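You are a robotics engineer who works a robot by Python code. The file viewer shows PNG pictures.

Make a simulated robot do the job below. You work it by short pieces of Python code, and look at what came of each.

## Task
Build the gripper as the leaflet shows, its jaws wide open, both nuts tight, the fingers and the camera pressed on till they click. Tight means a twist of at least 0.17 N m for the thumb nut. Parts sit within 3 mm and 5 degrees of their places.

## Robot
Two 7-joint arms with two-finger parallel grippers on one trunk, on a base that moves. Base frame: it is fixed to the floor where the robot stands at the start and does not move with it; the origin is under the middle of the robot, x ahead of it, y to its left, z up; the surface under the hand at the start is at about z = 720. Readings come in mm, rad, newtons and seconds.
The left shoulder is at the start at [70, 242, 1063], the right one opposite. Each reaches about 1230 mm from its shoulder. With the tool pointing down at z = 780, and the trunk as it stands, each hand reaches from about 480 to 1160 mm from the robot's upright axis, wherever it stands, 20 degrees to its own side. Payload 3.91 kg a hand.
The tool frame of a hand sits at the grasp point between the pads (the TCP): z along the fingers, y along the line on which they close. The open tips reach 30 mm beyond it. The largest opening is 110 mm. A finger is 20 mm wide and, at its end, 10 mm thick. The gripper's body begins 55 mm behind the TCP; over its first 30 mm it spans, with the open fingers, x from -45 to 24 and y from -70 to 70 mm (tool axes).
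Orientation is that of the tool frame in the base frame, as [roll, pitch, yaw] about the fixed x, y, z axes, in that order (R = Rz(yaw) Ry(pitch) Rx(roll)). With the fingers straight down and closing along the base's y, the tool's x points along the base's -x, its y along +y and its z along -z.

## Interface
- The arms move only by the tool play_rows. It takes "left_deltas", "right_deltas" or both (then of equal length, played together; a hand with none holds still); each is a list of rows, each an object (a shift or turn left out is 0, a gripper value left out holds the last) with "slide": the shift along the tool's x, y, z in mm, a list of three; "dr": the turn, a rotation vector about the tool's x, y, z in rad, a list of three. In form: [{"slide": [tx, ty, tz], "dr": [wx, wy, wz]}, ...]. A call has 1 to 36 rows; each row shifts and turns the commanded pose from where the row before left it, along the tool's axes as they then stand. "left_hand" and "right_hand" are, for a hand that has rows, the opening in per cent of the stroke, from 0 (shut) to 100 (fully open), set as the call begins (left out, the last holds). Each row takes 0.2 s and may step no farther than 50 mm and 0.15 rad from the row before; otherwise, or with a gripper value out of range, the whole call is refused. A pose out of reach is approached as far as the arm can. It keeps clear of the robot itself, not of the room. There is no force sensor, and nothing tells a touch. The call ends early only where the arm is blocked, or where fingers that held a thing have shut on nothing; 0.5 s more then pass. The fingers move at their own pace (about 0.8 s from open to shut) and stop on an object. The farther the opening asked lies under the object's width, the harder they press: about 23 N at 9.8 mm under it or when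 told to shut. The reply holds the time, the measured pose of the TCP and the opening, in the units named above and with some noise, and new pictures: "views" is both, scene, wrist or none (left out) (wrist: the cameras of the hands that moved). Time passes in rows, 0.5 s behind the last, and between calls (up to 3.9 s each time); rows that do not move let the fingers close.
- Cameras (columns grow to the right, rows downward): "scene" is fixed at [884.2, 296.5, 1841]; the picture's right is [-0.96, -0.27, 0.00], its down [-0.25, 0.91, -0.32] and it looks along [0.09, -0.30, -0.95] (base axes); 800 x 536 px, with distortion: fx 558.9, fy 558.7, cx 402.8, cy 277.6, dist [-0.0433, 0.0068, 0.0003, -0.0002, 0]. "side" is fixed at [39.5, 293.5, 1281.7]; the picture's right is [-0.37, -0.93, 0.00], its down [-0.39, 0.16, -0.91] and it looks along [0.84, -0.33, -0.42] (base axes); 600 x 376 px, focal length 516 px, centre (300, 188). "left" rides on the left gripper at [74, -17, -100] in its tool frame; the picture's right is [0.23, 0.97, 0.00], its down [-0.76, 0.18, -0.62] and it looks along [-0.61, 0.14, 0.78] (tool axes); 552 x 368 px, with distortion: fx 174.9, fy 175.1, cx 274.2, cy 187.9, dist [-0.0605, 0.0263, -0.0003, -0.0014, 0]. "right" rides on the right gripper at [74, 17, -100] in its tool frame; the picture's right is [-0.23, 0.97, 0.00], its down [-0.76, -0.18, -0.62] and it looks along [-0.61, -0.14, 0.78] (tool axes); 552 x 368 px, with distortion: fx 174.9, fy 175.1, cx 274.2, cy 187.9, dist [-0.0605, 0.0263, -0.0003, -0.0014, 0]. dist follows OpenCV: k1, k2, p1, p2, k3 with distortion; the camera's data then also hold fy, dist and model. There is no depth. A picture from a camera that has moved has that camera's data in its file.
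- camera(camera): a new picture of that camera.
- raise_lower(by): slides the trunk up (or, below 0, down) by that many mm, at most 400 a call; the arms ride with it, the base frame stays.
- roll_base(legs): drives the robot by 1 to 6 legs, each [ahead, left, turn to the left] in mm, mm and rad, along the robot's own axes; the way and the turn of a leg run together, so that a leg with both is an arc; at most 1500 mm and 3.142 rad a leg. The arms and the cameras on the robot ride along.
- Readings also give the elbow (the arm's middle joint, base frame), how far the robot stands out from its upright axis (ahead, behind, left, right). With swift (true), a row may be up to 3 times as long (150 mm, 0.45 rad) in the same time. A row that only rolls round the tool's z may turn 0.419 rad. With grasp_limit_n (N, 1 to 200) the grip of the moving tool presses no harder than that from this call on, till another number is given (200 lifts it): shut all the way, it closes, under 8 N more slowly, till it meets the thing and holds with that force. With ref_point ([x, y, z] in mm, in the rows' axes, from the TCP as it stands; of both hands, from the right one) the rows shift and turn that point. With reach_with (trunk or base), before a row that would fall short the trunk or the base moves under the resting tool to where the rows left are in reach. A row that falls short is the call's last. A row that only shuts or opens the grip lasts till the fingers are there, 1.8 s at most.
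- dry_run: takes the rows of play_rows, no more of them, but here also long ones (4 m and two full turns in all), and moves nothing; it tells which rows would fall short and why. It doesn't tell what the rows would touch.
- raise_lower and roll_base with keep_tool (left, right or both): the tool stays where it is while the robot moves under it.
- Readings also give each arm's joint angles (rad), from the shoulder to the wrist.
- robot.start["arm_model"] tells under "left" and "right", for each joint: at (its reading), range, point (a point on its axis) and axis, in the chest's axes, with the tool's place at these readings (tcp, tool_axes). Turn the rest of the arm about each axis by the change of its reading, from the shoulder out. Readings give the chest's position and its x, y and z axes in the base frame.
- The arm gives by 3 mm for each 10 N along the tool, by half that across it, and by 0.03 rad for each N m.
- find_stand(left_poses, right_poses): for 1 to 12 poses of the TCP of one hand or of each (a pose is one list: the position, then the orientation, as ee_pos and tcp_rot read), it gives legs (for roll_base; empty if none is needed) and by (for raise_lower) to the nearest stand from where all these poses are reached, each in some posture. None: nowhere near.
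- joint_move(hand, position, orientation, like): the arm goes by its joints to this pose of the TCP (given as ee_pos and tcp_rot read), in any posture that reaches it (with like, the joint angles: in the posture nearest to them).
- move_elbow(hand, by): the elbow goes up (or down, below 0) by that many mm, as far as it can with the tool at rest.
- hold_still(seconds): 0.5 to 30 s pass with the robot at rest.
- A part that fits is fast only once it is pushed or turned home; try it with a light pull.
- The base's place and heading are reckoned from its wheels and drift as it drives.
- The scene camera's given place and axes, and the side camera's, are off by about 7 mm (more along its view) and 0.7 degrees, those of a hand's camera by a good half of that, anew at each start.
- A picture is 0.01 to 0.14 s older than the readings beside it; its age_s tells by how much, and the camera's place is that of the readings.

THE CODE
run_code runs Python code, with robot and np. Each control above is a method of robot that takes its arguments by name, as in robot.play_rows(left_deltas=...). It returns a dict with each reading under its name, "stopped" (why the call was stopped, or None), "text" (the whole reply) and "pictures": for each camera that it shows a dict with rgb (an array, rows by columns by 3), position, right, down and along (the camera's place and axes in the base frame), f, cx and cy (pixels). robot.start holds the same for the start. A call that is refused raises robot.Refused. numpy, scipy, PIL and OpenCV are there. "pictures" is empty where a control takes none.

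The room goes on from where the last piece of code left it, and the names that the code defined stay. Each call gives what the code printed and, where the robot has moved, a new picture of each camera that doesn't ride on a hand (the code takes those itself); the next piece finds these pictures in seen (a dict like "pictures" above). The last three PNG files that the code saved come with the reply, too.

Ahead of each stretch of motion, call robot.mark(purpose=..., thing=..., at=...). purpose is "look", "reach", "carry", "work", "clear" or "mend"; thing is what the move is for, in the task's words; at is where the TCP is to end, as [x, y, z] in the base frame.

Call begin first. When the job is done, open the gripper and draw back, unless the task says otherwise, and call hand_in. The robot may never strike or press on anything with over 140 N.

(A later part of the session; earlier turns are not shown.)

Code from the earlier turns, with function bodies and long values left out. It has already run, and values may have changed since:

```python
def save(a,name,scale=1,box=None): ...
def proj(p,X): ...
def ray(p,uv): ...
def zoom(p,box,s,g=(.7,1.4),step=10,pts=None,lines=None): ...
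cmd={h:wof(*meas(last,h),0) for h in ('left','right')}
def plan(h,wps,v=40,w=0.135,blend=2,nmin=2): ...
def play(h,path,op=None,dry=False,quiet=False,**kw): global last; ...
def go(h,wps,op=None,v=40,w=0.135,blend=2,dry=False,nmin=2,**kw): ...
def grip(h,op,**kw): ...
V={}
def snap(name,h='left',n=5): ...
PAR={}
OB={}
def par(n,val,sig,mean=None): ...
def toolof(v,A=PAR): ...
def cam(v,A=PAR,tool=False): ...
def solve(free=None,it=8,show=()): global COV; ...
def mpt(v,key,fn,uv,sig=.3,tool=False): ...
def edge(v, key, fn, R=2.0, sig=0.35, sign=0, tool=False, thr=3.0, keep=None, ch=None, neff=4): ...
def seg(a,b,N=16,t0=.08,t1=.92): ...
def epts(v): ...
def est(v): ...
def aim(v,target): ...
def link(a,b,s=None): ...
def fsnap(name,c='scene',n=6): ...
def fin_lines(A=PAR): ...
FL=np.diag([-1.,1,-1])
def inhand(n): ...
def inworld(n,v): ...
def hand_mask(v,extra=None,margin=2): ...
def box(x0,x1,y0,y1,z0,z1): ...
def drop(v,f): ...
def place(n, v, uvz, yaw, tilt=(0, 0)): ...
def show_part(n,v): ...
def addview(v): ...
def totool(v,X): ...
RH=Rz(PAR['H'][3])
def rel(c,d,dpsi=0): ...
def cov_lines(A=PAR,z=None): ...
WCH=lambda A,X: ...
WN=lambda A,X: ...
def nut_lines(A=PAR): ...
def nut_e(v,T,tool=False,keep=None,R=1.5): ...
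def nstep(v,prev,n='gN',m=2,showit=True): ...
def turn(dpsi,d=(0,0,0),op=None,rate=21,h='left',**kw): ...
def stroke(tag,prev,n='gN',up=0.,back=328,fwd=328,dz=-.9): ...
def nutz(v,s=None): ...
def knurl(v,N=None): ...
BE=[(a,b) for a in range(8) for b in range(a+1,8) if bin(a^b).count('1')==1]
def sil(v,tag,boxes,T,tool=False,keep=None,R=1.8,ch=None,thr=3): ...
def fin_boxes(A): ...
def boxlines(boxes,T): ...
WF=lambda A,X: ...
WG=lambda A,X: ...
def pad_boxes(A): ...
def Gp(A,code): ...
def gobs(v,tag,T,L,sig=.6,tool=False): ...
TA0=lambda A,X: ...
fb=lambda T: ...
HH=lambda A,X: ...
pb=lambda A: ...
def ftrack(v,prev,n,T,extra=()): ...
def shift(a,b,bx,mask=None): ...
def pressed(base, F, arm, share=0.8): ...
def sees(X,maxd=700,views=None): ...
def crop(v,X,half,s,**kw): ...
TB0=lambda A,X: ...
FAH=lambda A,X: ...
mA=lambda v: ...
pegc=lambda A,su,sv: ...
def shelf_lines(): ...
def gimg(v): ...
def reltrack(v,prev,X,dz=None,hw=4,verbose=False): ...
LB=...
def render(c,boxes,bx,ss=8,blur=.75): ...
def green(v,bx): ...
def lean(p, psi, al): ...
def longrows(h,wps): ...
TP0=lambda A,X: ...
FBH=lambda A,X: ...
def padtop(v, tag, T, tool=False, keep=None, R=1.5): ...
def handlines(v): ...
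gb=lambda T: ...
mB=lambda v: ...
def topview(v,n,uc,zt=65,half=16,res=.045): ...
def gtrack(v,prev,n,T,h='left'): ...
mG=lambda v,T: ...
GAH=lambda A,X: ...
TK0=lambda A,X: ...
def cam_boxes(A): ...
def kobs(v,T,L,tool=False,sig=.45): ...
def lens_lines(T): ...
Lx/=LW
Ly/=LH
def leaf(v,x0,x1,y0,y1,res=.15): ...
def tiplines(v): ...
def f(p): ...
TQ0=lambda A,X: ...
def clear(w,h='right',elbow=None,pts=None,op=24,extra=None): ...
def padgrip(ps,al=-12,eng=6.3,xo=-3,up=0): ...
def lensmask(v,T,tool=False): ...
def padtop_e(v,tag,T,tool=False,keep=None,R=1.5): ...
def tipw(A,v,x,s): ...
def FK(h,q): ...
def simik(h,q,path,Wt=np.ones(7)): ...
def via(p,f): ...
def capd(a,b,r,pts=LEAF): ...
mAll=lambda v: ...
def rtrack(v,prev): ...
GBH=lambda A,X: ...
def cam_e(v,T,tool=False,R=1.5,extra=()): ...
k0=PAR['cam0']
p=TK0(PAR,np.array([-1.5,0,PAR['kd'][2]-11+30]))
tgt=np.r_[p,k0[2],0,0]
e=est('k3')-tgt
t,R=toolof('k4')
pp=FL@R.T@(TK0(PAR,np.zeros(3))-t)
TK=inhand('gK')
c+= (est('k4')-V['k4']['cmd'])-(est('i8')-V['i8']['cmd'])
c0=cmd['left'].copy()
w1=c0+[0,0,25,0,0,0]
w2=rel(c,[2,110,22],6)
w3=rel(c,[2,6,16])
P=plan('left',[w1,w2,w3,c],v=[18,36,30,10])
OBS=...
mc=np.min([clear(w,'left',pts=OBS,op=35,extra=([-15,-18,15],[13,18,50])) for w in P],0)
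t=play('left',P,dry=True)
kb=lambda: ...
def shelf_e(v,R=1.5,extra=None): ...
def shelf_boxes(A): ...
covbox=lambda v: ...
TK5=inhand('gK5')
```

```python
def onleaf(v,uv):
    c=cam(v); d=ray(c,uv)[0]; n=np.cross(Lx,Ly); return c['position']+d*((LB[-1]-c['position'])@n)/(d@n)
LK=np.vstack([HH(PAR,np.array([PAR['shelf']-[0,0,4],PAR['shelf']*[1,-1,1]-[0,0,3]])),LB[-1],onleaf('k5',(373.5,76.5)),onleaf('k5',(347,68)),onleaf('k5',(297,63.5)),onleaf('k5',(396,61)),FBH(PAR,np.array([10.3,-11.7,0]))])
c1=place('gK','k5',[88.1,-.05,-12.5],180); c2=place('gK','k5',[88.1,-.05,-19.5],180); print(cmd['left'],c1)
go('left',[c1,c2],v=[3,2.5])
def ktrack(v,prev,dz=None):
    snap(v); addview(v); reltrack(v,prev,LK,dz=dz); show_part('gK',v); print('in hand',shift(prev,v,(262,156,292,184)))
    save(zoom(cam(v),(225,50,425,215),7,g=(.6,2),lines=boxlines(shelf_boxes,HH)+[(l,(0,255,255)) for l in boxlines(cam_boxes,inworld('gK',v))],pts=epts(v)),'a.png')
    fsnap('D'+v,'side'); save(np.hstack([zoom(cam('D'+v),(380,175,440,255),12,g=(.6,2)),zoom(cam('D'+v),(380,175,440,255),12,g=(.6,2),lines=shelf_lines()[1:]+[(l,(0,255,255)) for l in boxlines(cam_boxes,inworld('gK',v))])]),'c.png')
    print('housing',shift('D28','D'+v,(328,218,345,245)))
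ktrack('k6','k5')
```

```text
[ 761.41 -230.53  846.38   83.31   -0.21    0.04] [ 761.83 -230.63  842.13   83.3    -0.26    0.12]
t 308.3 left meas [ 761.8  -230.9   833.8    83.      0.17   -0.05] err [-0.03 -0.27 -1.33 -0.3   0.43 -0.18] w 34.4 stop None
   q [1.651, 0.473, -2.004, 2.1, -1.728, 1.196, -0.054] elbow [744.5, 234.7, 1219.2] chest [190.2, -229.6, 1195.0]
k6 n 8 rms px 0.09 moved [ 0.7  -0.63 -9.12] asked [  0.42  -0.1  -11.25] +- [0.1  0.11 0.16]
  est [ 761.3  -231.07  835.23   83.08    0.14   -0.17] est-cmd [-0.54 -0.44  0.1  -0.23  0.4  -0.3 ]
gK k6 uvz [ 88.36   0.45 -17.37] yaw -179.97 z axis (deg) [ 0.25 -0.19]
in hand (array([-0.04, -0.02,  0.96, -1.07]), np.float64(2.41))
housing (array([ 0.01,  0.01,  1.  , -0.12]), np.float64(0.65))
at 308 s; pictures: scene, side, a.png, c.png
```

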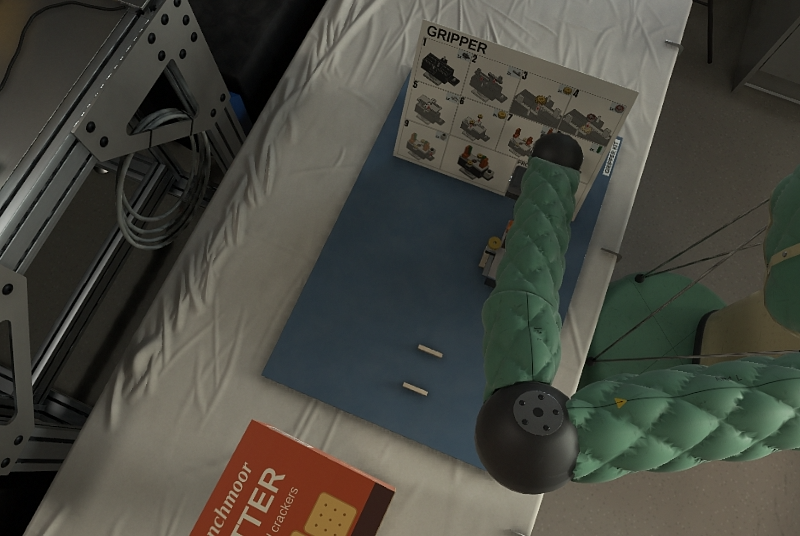

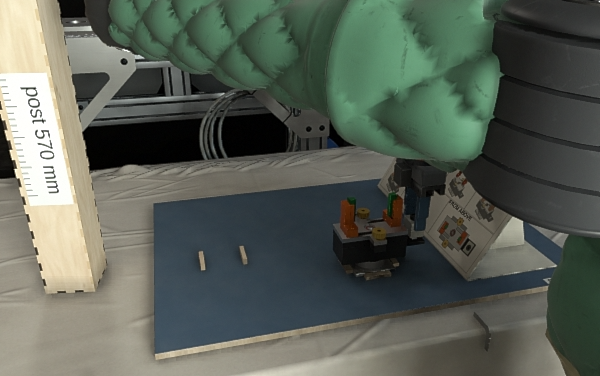

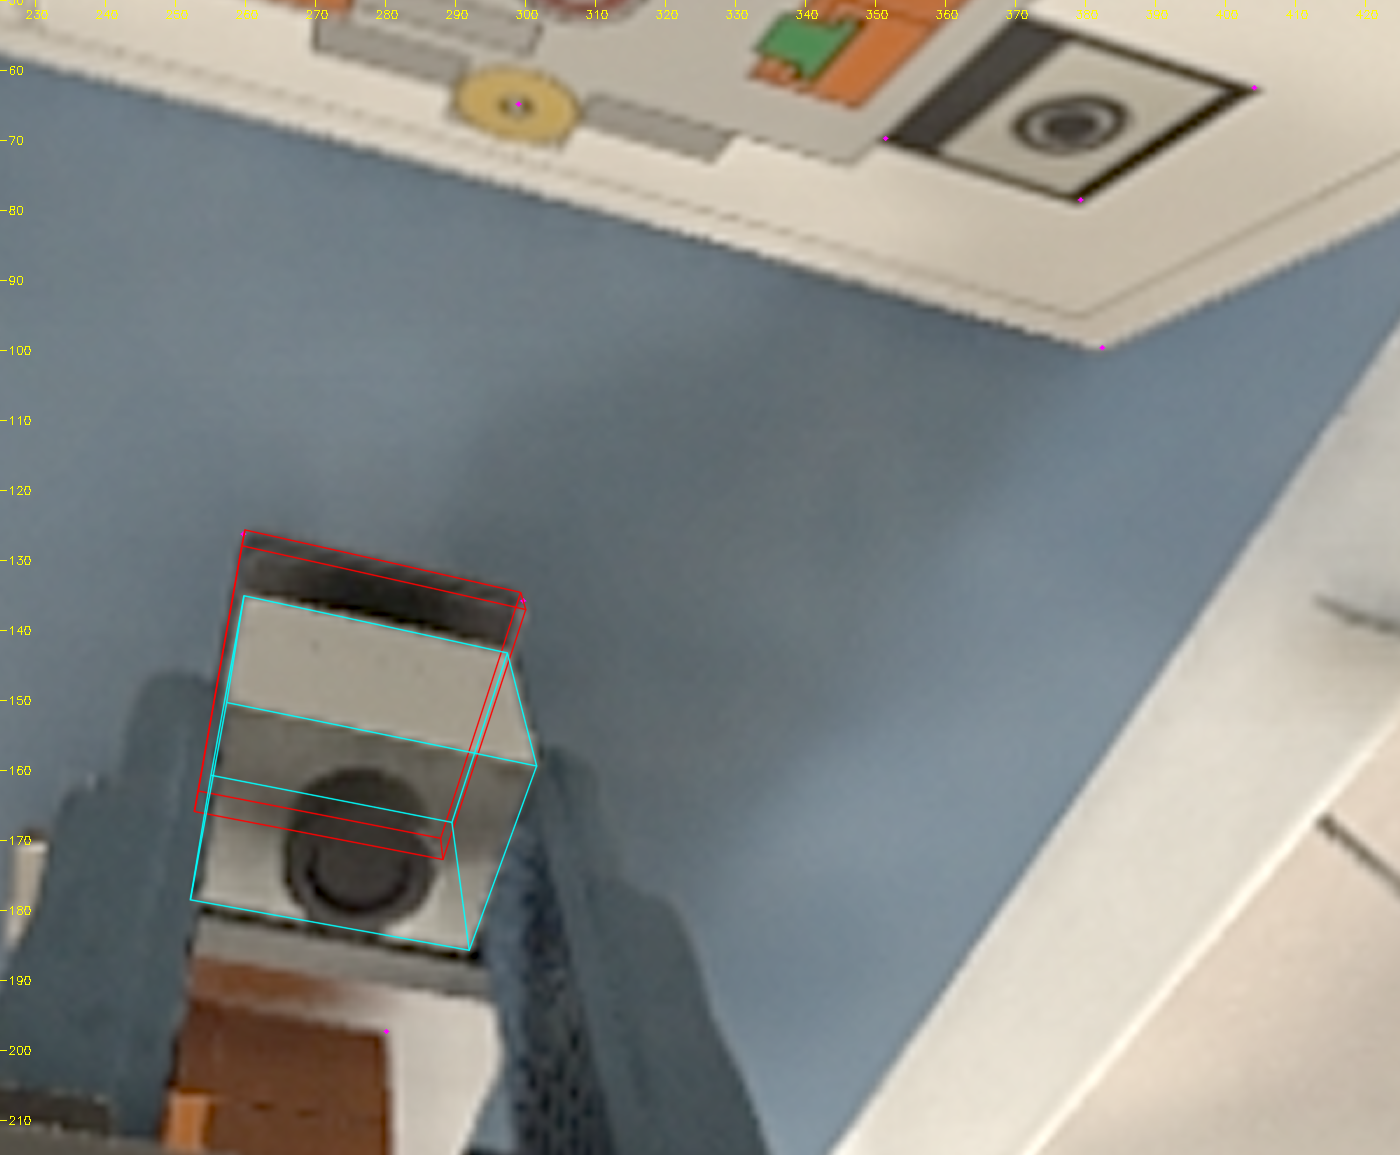

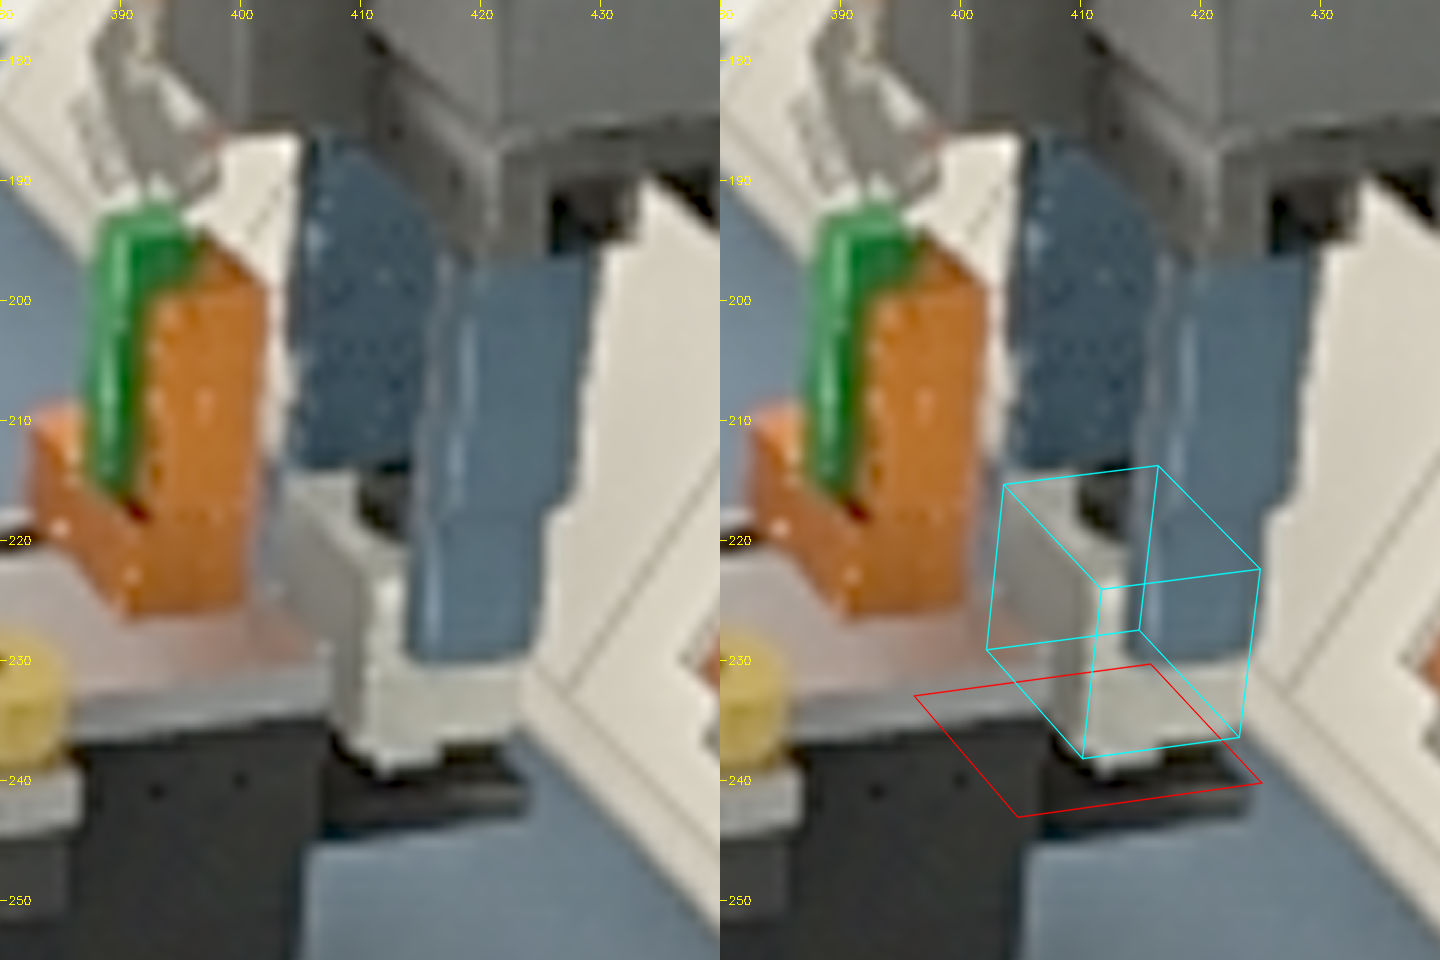

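```python
c0=cmd['left'].copy(); c1=rel(c0,[-.15,-.3,1.6]); c2=rel(c0,[-.3,-.65,1.4]); c3=rel(c0,[-.3,-.65,-1.2])
go('left',[c1,c2,c3],v=[1.8,.5,1.4],blend=1)
ktrack('k7','k6',-1.5)
```

```text
t 309.6 left meas [ 760.7  -230.3   830.6    83.      0.04   -0.15] err [-0.52 -0.04 -3.33 -0.3   0.3  -0.28] w 34.4 stop None
   q [1.648, 0.475, -2.005, 2.103, -1.733, 1.192, -0.052] elbow [741.8, 236.0, 1218.2] chest [190.7, -229.8, 1194.9]
k7 n 8 rms px 0.09 moved [-0.55  0.56 -2.32] asked [-0.61  0.38 -1.2 ] +- [0.1  0.11 0.16]
  est [ 760.74 -230.5   832.9    83.03    0.01   -0.18] est-cmd [-0.48 -0.25 -1.03 -0.28  0.27 -0.31]
gK k7 uvz [ 87.99  -0.14 -19.69] yaw 179.98 z axis (deg) [ 0.12 -0.21]
in hand (array([0.01, 0.02, 1.  , 0.34]), np.float64(1.77))
housing (array([ 0.01,  0.01,  1.  , -0.23]), np.float64(0.91))
at 310 s; pictures: scene, side, a.png, c.png
```

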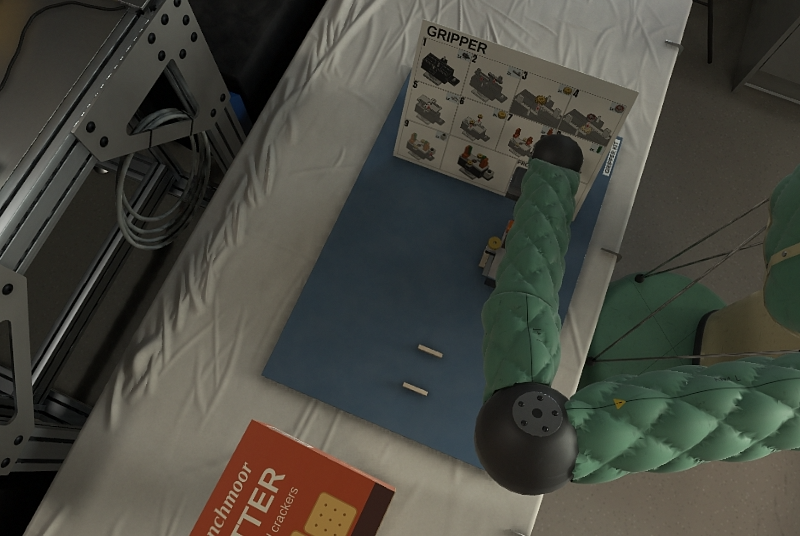

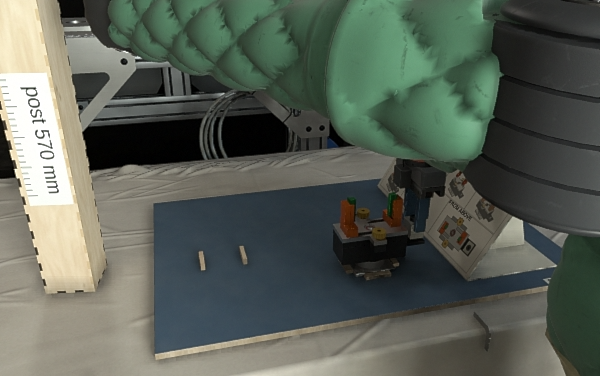

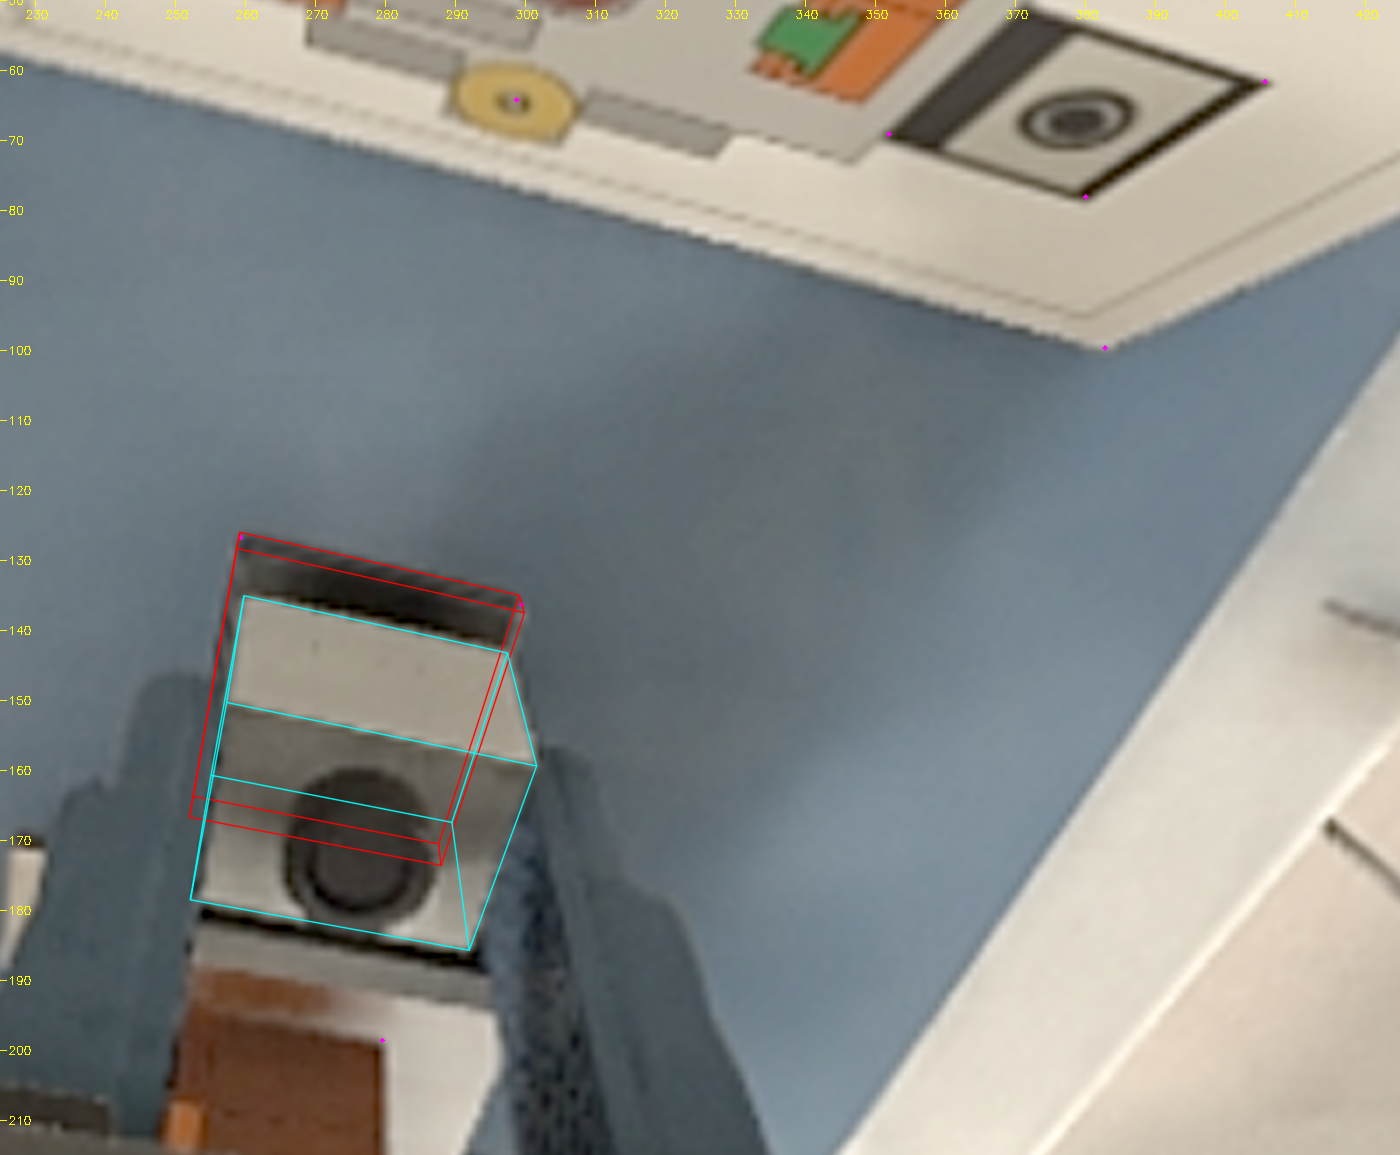

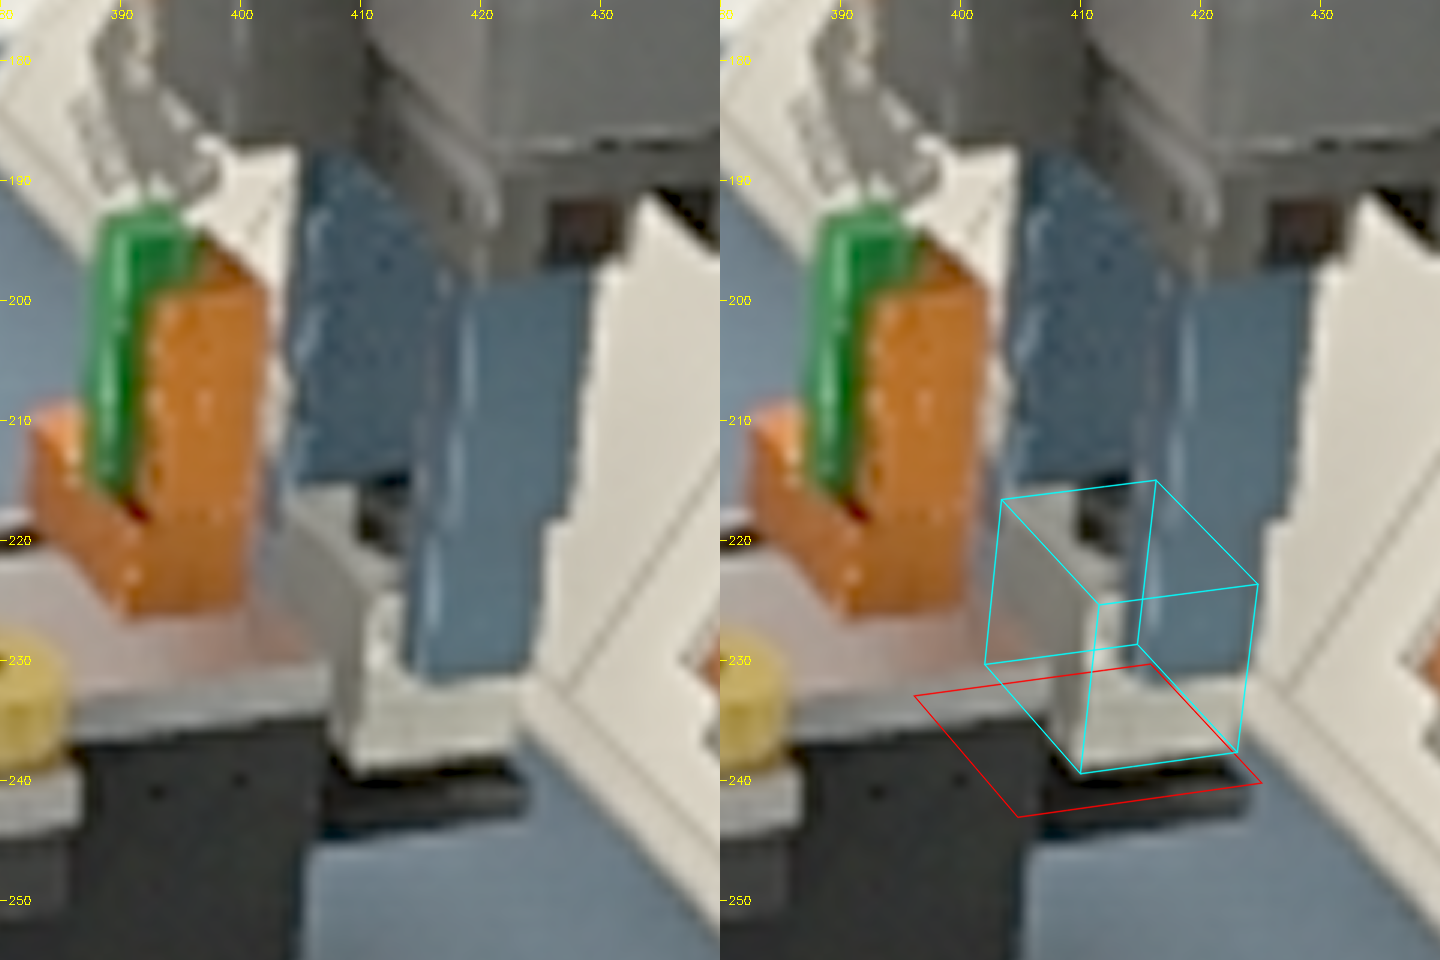

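```python
c=rel(cmd['left'],[0,0,-10.5]); robot.mark(purpose='work',thing='camera',at=[float(c[0]),float(c[1]),float(c[2]+4.2)])
go('left',[c],v=3,blend=1)
ktrack('k8','k7',-5.3)
```

```text
t 310.8 left meas [ 761.4  -230.3   826.3    83.      0.05   -0.04] err [ 0.18 -0.04  2.87 -0.3   0.31 -0.17] w 34.4 stop None
   q [1.637, 0.473, -2.009, 2.096, -1.74, 1.19, -0.054] elbow [746.6, 237.0, 1214.2] chest [189.8, -229.6, 1195.1]
k8 n 7 rms px 0.17 moved [ 0.07  0.06 -5.83] asked [  0.    0.  -10.5] +- [0.11 0.11 0.18]
  est [ 760.81 -230.44  827.07   83.04    0.17   -0.21] est-cmd [-0.41 -0.19  3.64 -0.26  0.43 -0.34]
gK k8 uvz [ 87.78  -0.07 -25.53] yaw 179.99 z axis (deg) [ 0.28 -0.22]
in hand (array([-0.03,  0.  ,  1.01, -0.18]), np.float64(1.27))
housing (array([ 0.3 , -0.27,  1.02, -0.37]), np.float64(2.05))
at 311 s; pictures: scene, side, a.png, c.png
```

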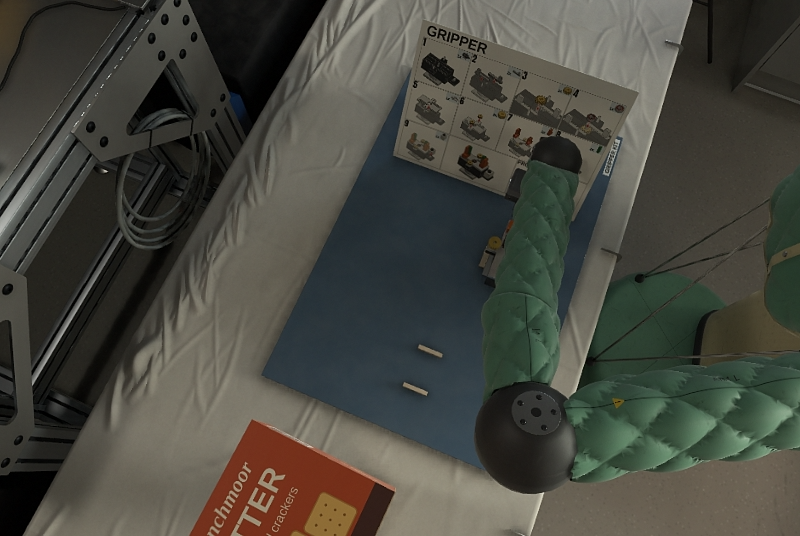

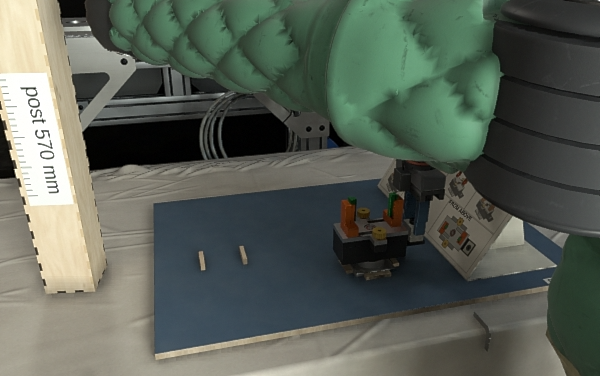

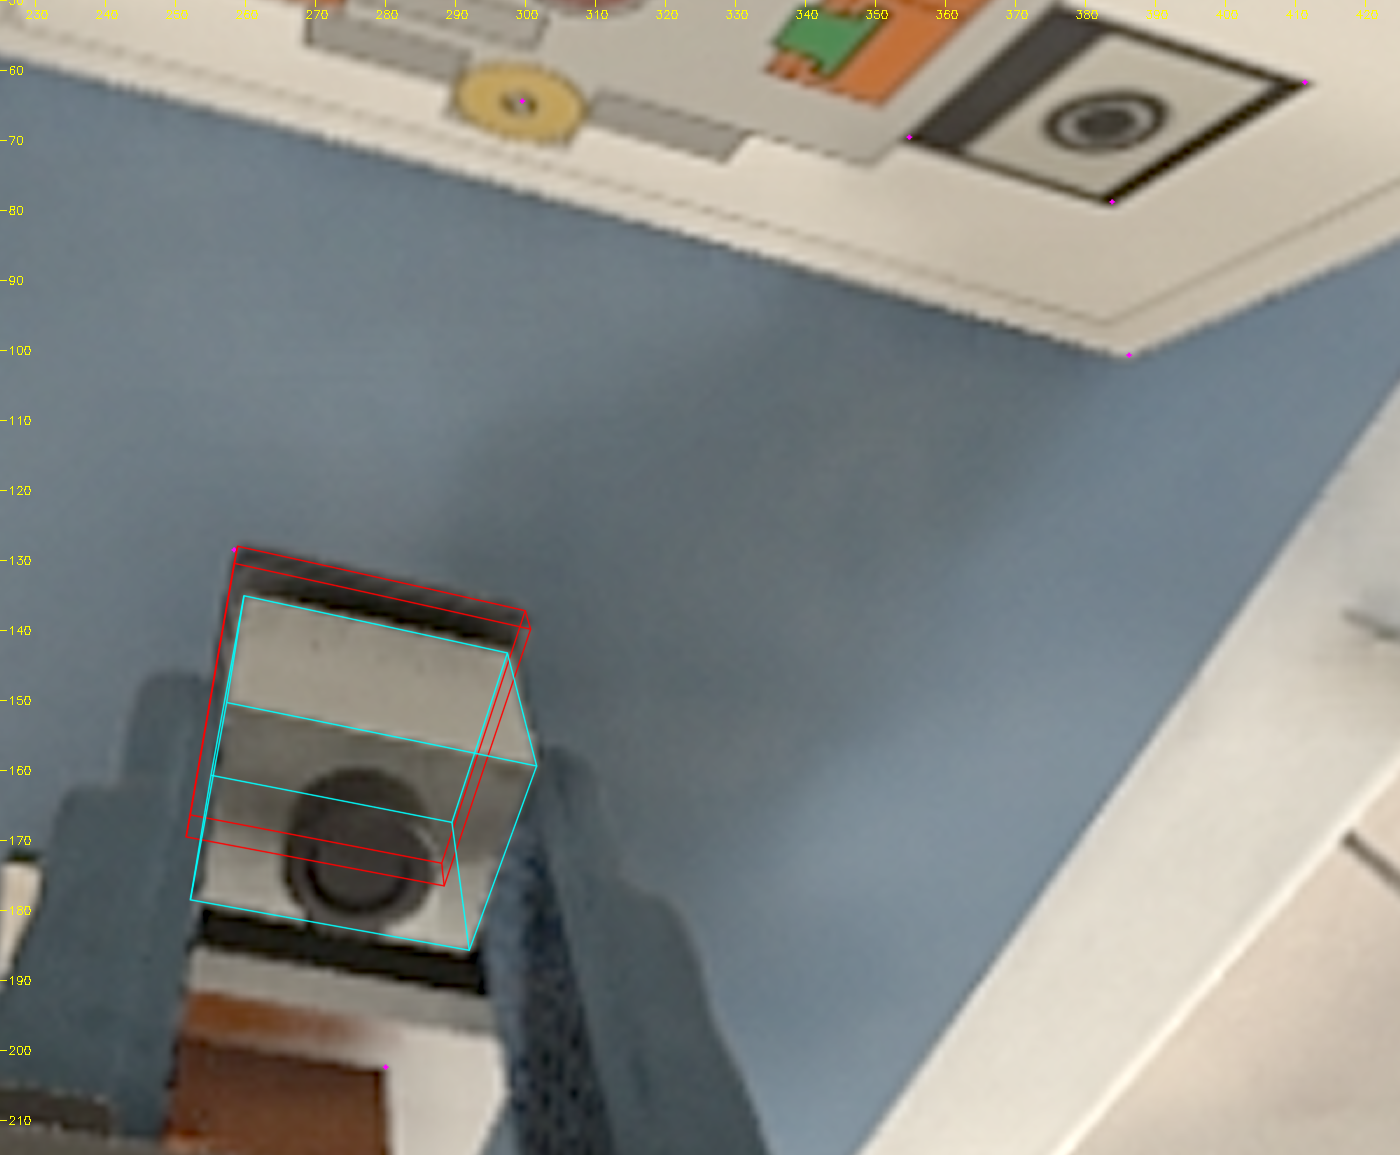

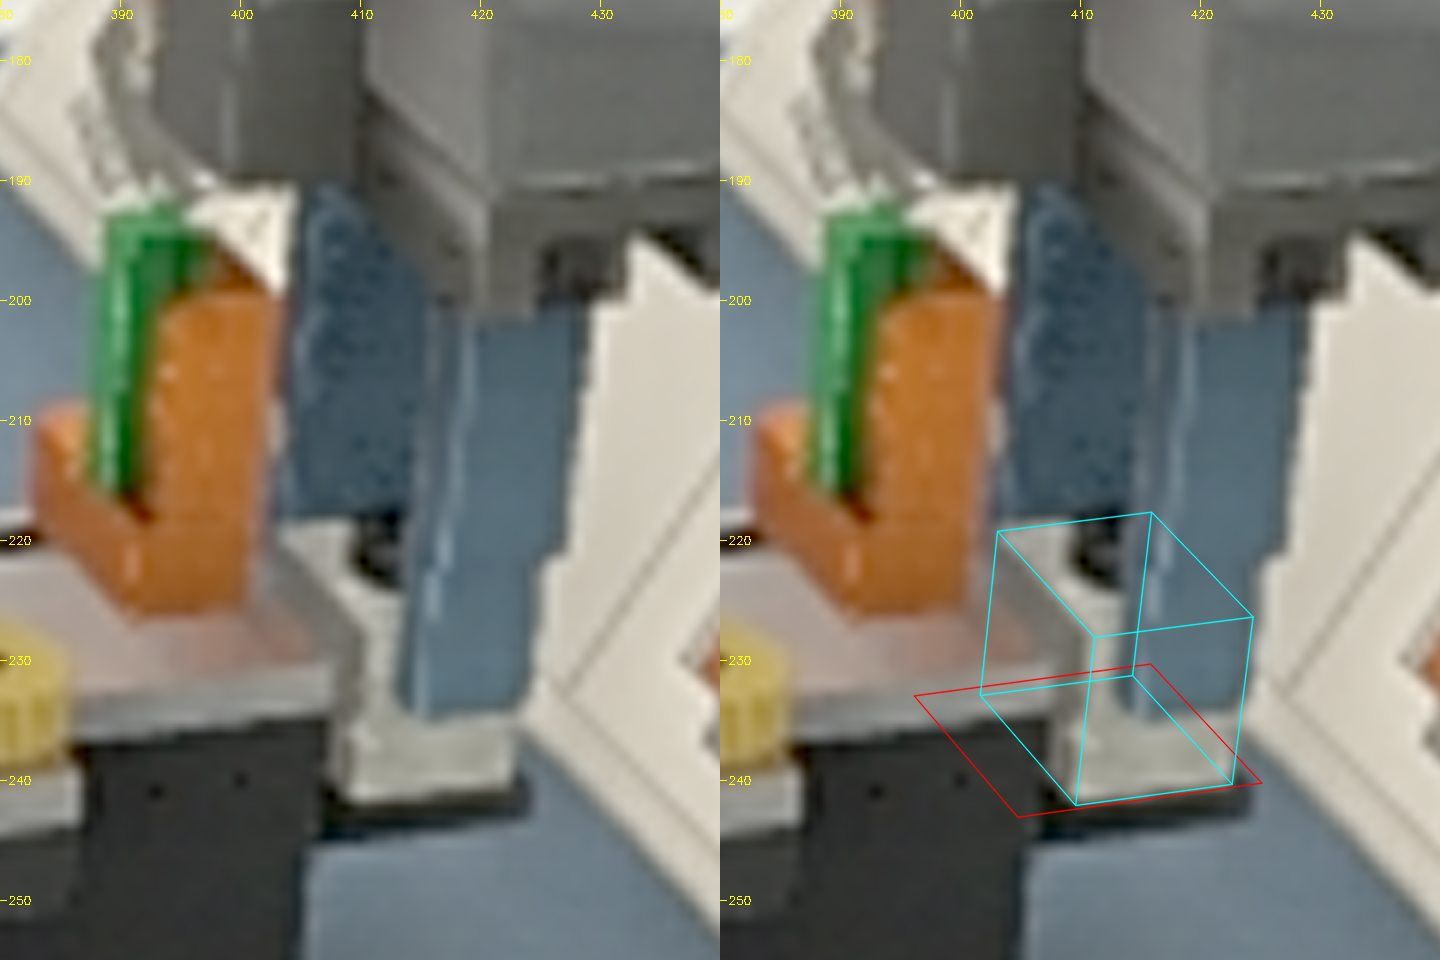

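```python
baseK=cmd['left'].copy(); baseK[2]=828.95
def slant(F,L,e):
    c=rel(baseK,[-.15*L,0,-.3*F]); M=RH@np.array([0,(49.8*L-(1.1+e)*F)/1000,0]); c[4:6]+=np.degrees(.03*M[:2]); return c
c=slant(30,13,8); print(baseK,c)
go('left',[c],v=2,blend=1)
ktrack('k9','k8',0)
print('block',shift('D28','Dk9',(352,268,395,280)))
```

```text
[ 761.22 -230.26  828.95   83.3    -0.26    0.12] [ 761.46 -228.32  819.95   83.3     0.38    0.05]
t 311.7 left meas [ 760.3  -230.5   824.9    82.88    0.28   -0.07] err [-1.16 -2.18  4.95 -0.42 -0.1  -0.12] w 34.4 stop None
   q [1.635, 0.471, -2.009, 2.093, -1.74, 1.192, -0.058] elbow [744.4, 233.7, 1208.5] chest [189.7, -229.7, 1195.3]
k9 n 8 rms px 0.28 moved [ 0.17 -0.89 -0.13] asked [ 0.24  1.94 -3.48] +- [0.1  0.11 0.19]
  est [ 760.99 -231.34  826.94   83.      0.28   -0.2 ] est-cmd [-0.47 -3.02  6.99 -0.3  -0.1  -0.25]
gK k9 uvz [ 88.55   0.19 -25.65] yaw 179.96 z axis (deg) [ 0.39 -0.2 ]
in hand (array([0.02, 0.01, 0.96, 0.07]), np.float64(1.19))
housing (array([ 0.39, -0.75,  1.07, -2.45]), np.float64(3.65))
block (array([-0.02, -0.02,  0.86,  4.97]), np.float64(8.2))
at 312 s; pictures: scene, side, a.png, c.png
```

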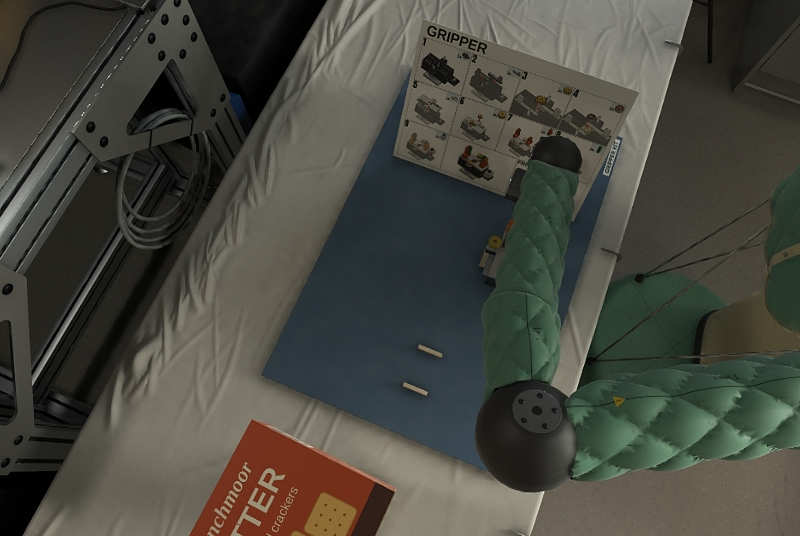

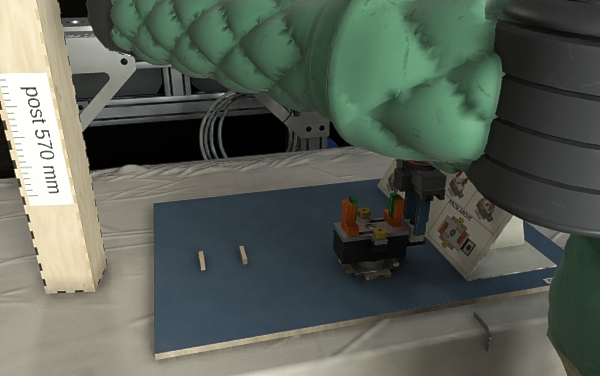

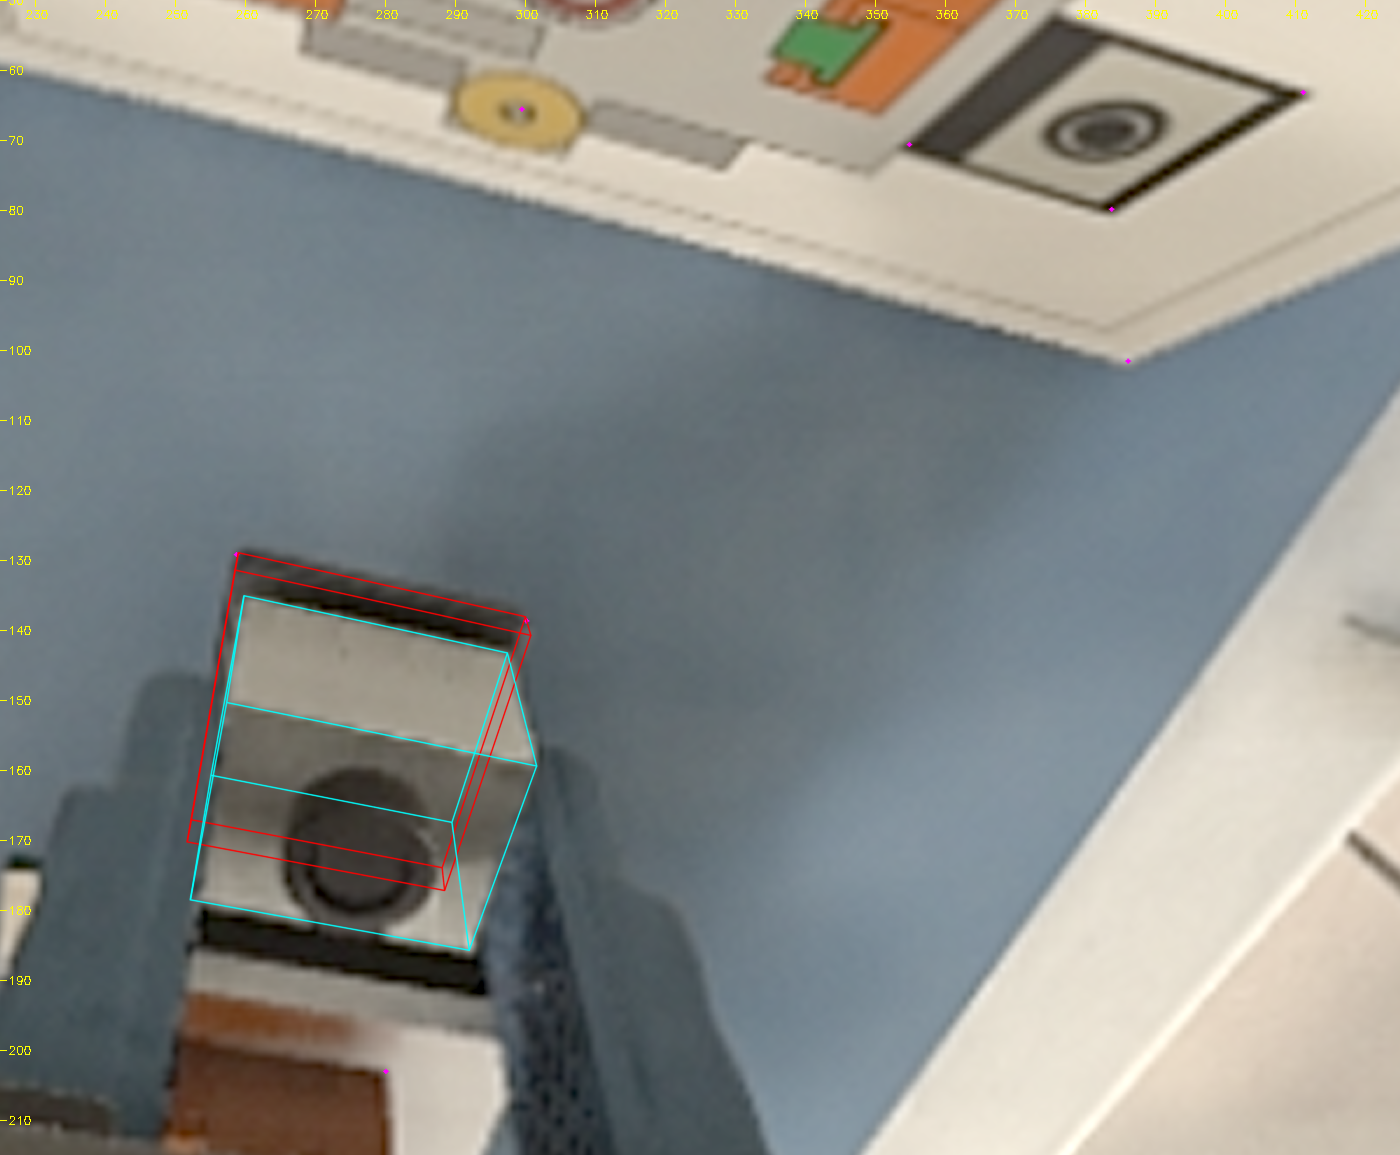

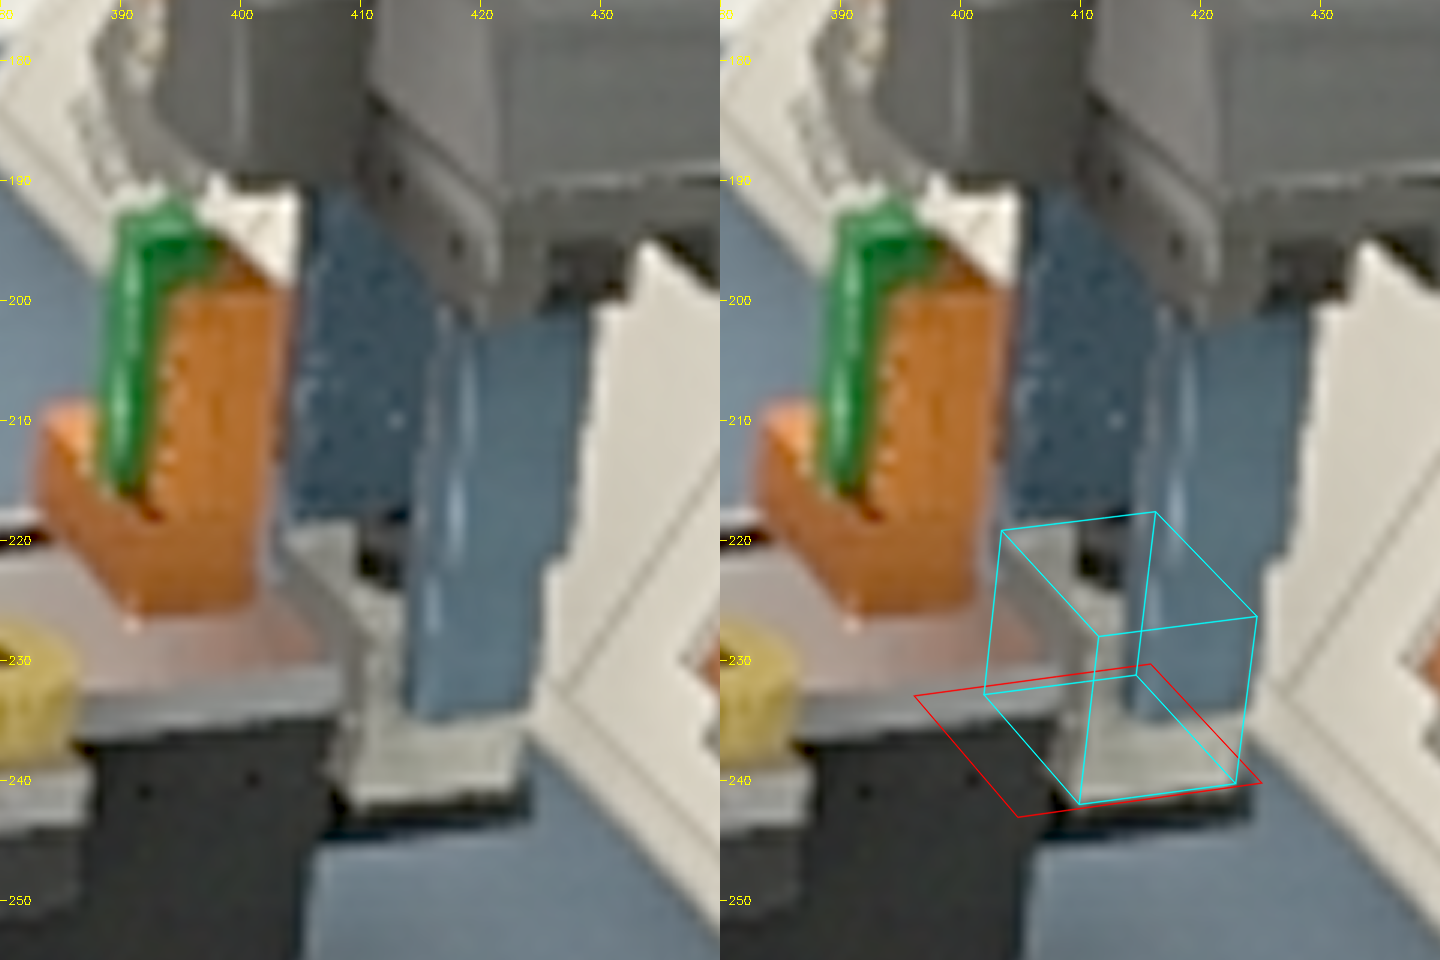

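```python
go('left',[baseK,baseK+[0,0,.01,0,0,0],rel(baseK,[0,0,2.2])],v=[2.5,.01,1.1],blend=1)
ktrack('k10','k9',1.2)
print('shelf vs hand',[shift('k8','k10',b) for b in [(254,124,266,134),(292,133,304,141),(272,194,288,208)]])
print('side: housing right end',shift('D28','Dk10',(392,228,407,240)),shift('D28','Dk10',(398,246,412,260)),'shelf',shift('Dk7','Dk10',(408,242,428,249)))
save(np.hstack([zoom(cam(v),(250,120,310,160),8,g=(.6,2)) for v in ('k8','k9','k10')]),'b.png')
```

```text
t 313.4 left meas [ 761.5  -229.8   825.7    82.94   -0.4     0.02] err [ 0.28  0.46 -5.45 -0.36 -0.14 -0.11] w 34.4 stop None
   q [1.635, 0.478, -2.005, 2.1, -1.742, 1.187, -0.058] elbow [743.6, 238.5, 1210.6] chest [193.1, -230.2, 1194.1]
k10 n 8 rms px 0.40 moved [-0.02  1.55 -0.34] asked [-0.24 -1.94 11.2 ] +- [0.11 0.12 0.21]
  est [ 760.97 -229.78  826.6    82.86   -0.37    0.11] est-cmd [-0.25  0.47 -4.55 -0.44 -0.11 -0.02]
gK k10 uvz [ 87.6   -0.21 -26.  ] yaw 179.82 z axis (deg) [-0.29  0.03]
in hand (array([-0.  ,  0.02,  1.04, -0.24]), np.float64(1.45))
housing (array([0.01, 0.01, 0.99, 0.41]), np.float64(1.17))
shelf vs hand [(array([-0.04,  0.06,  0.95, -0.03]), np.float64(0.7)), (array([ 0.01,  0.02,  0.97, -0.36]), np.float64(0.43)), (array([-0.02,  0.33,  0.95,  1.01]), np.float64(2.49))]
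side: housing right end (array([0.  , 0.02, 1.02, 0.12]), np.float64(0.78)) (array([-0.  ,  0.01,  1.  , -0.05]), np.float64(0.22)) shelf (array([ 0.01,  0.09,  1.03, -1.39]), np.float64(2.42))
at 313 s; pictures: scene, side, a.png, c.png, b.png
```

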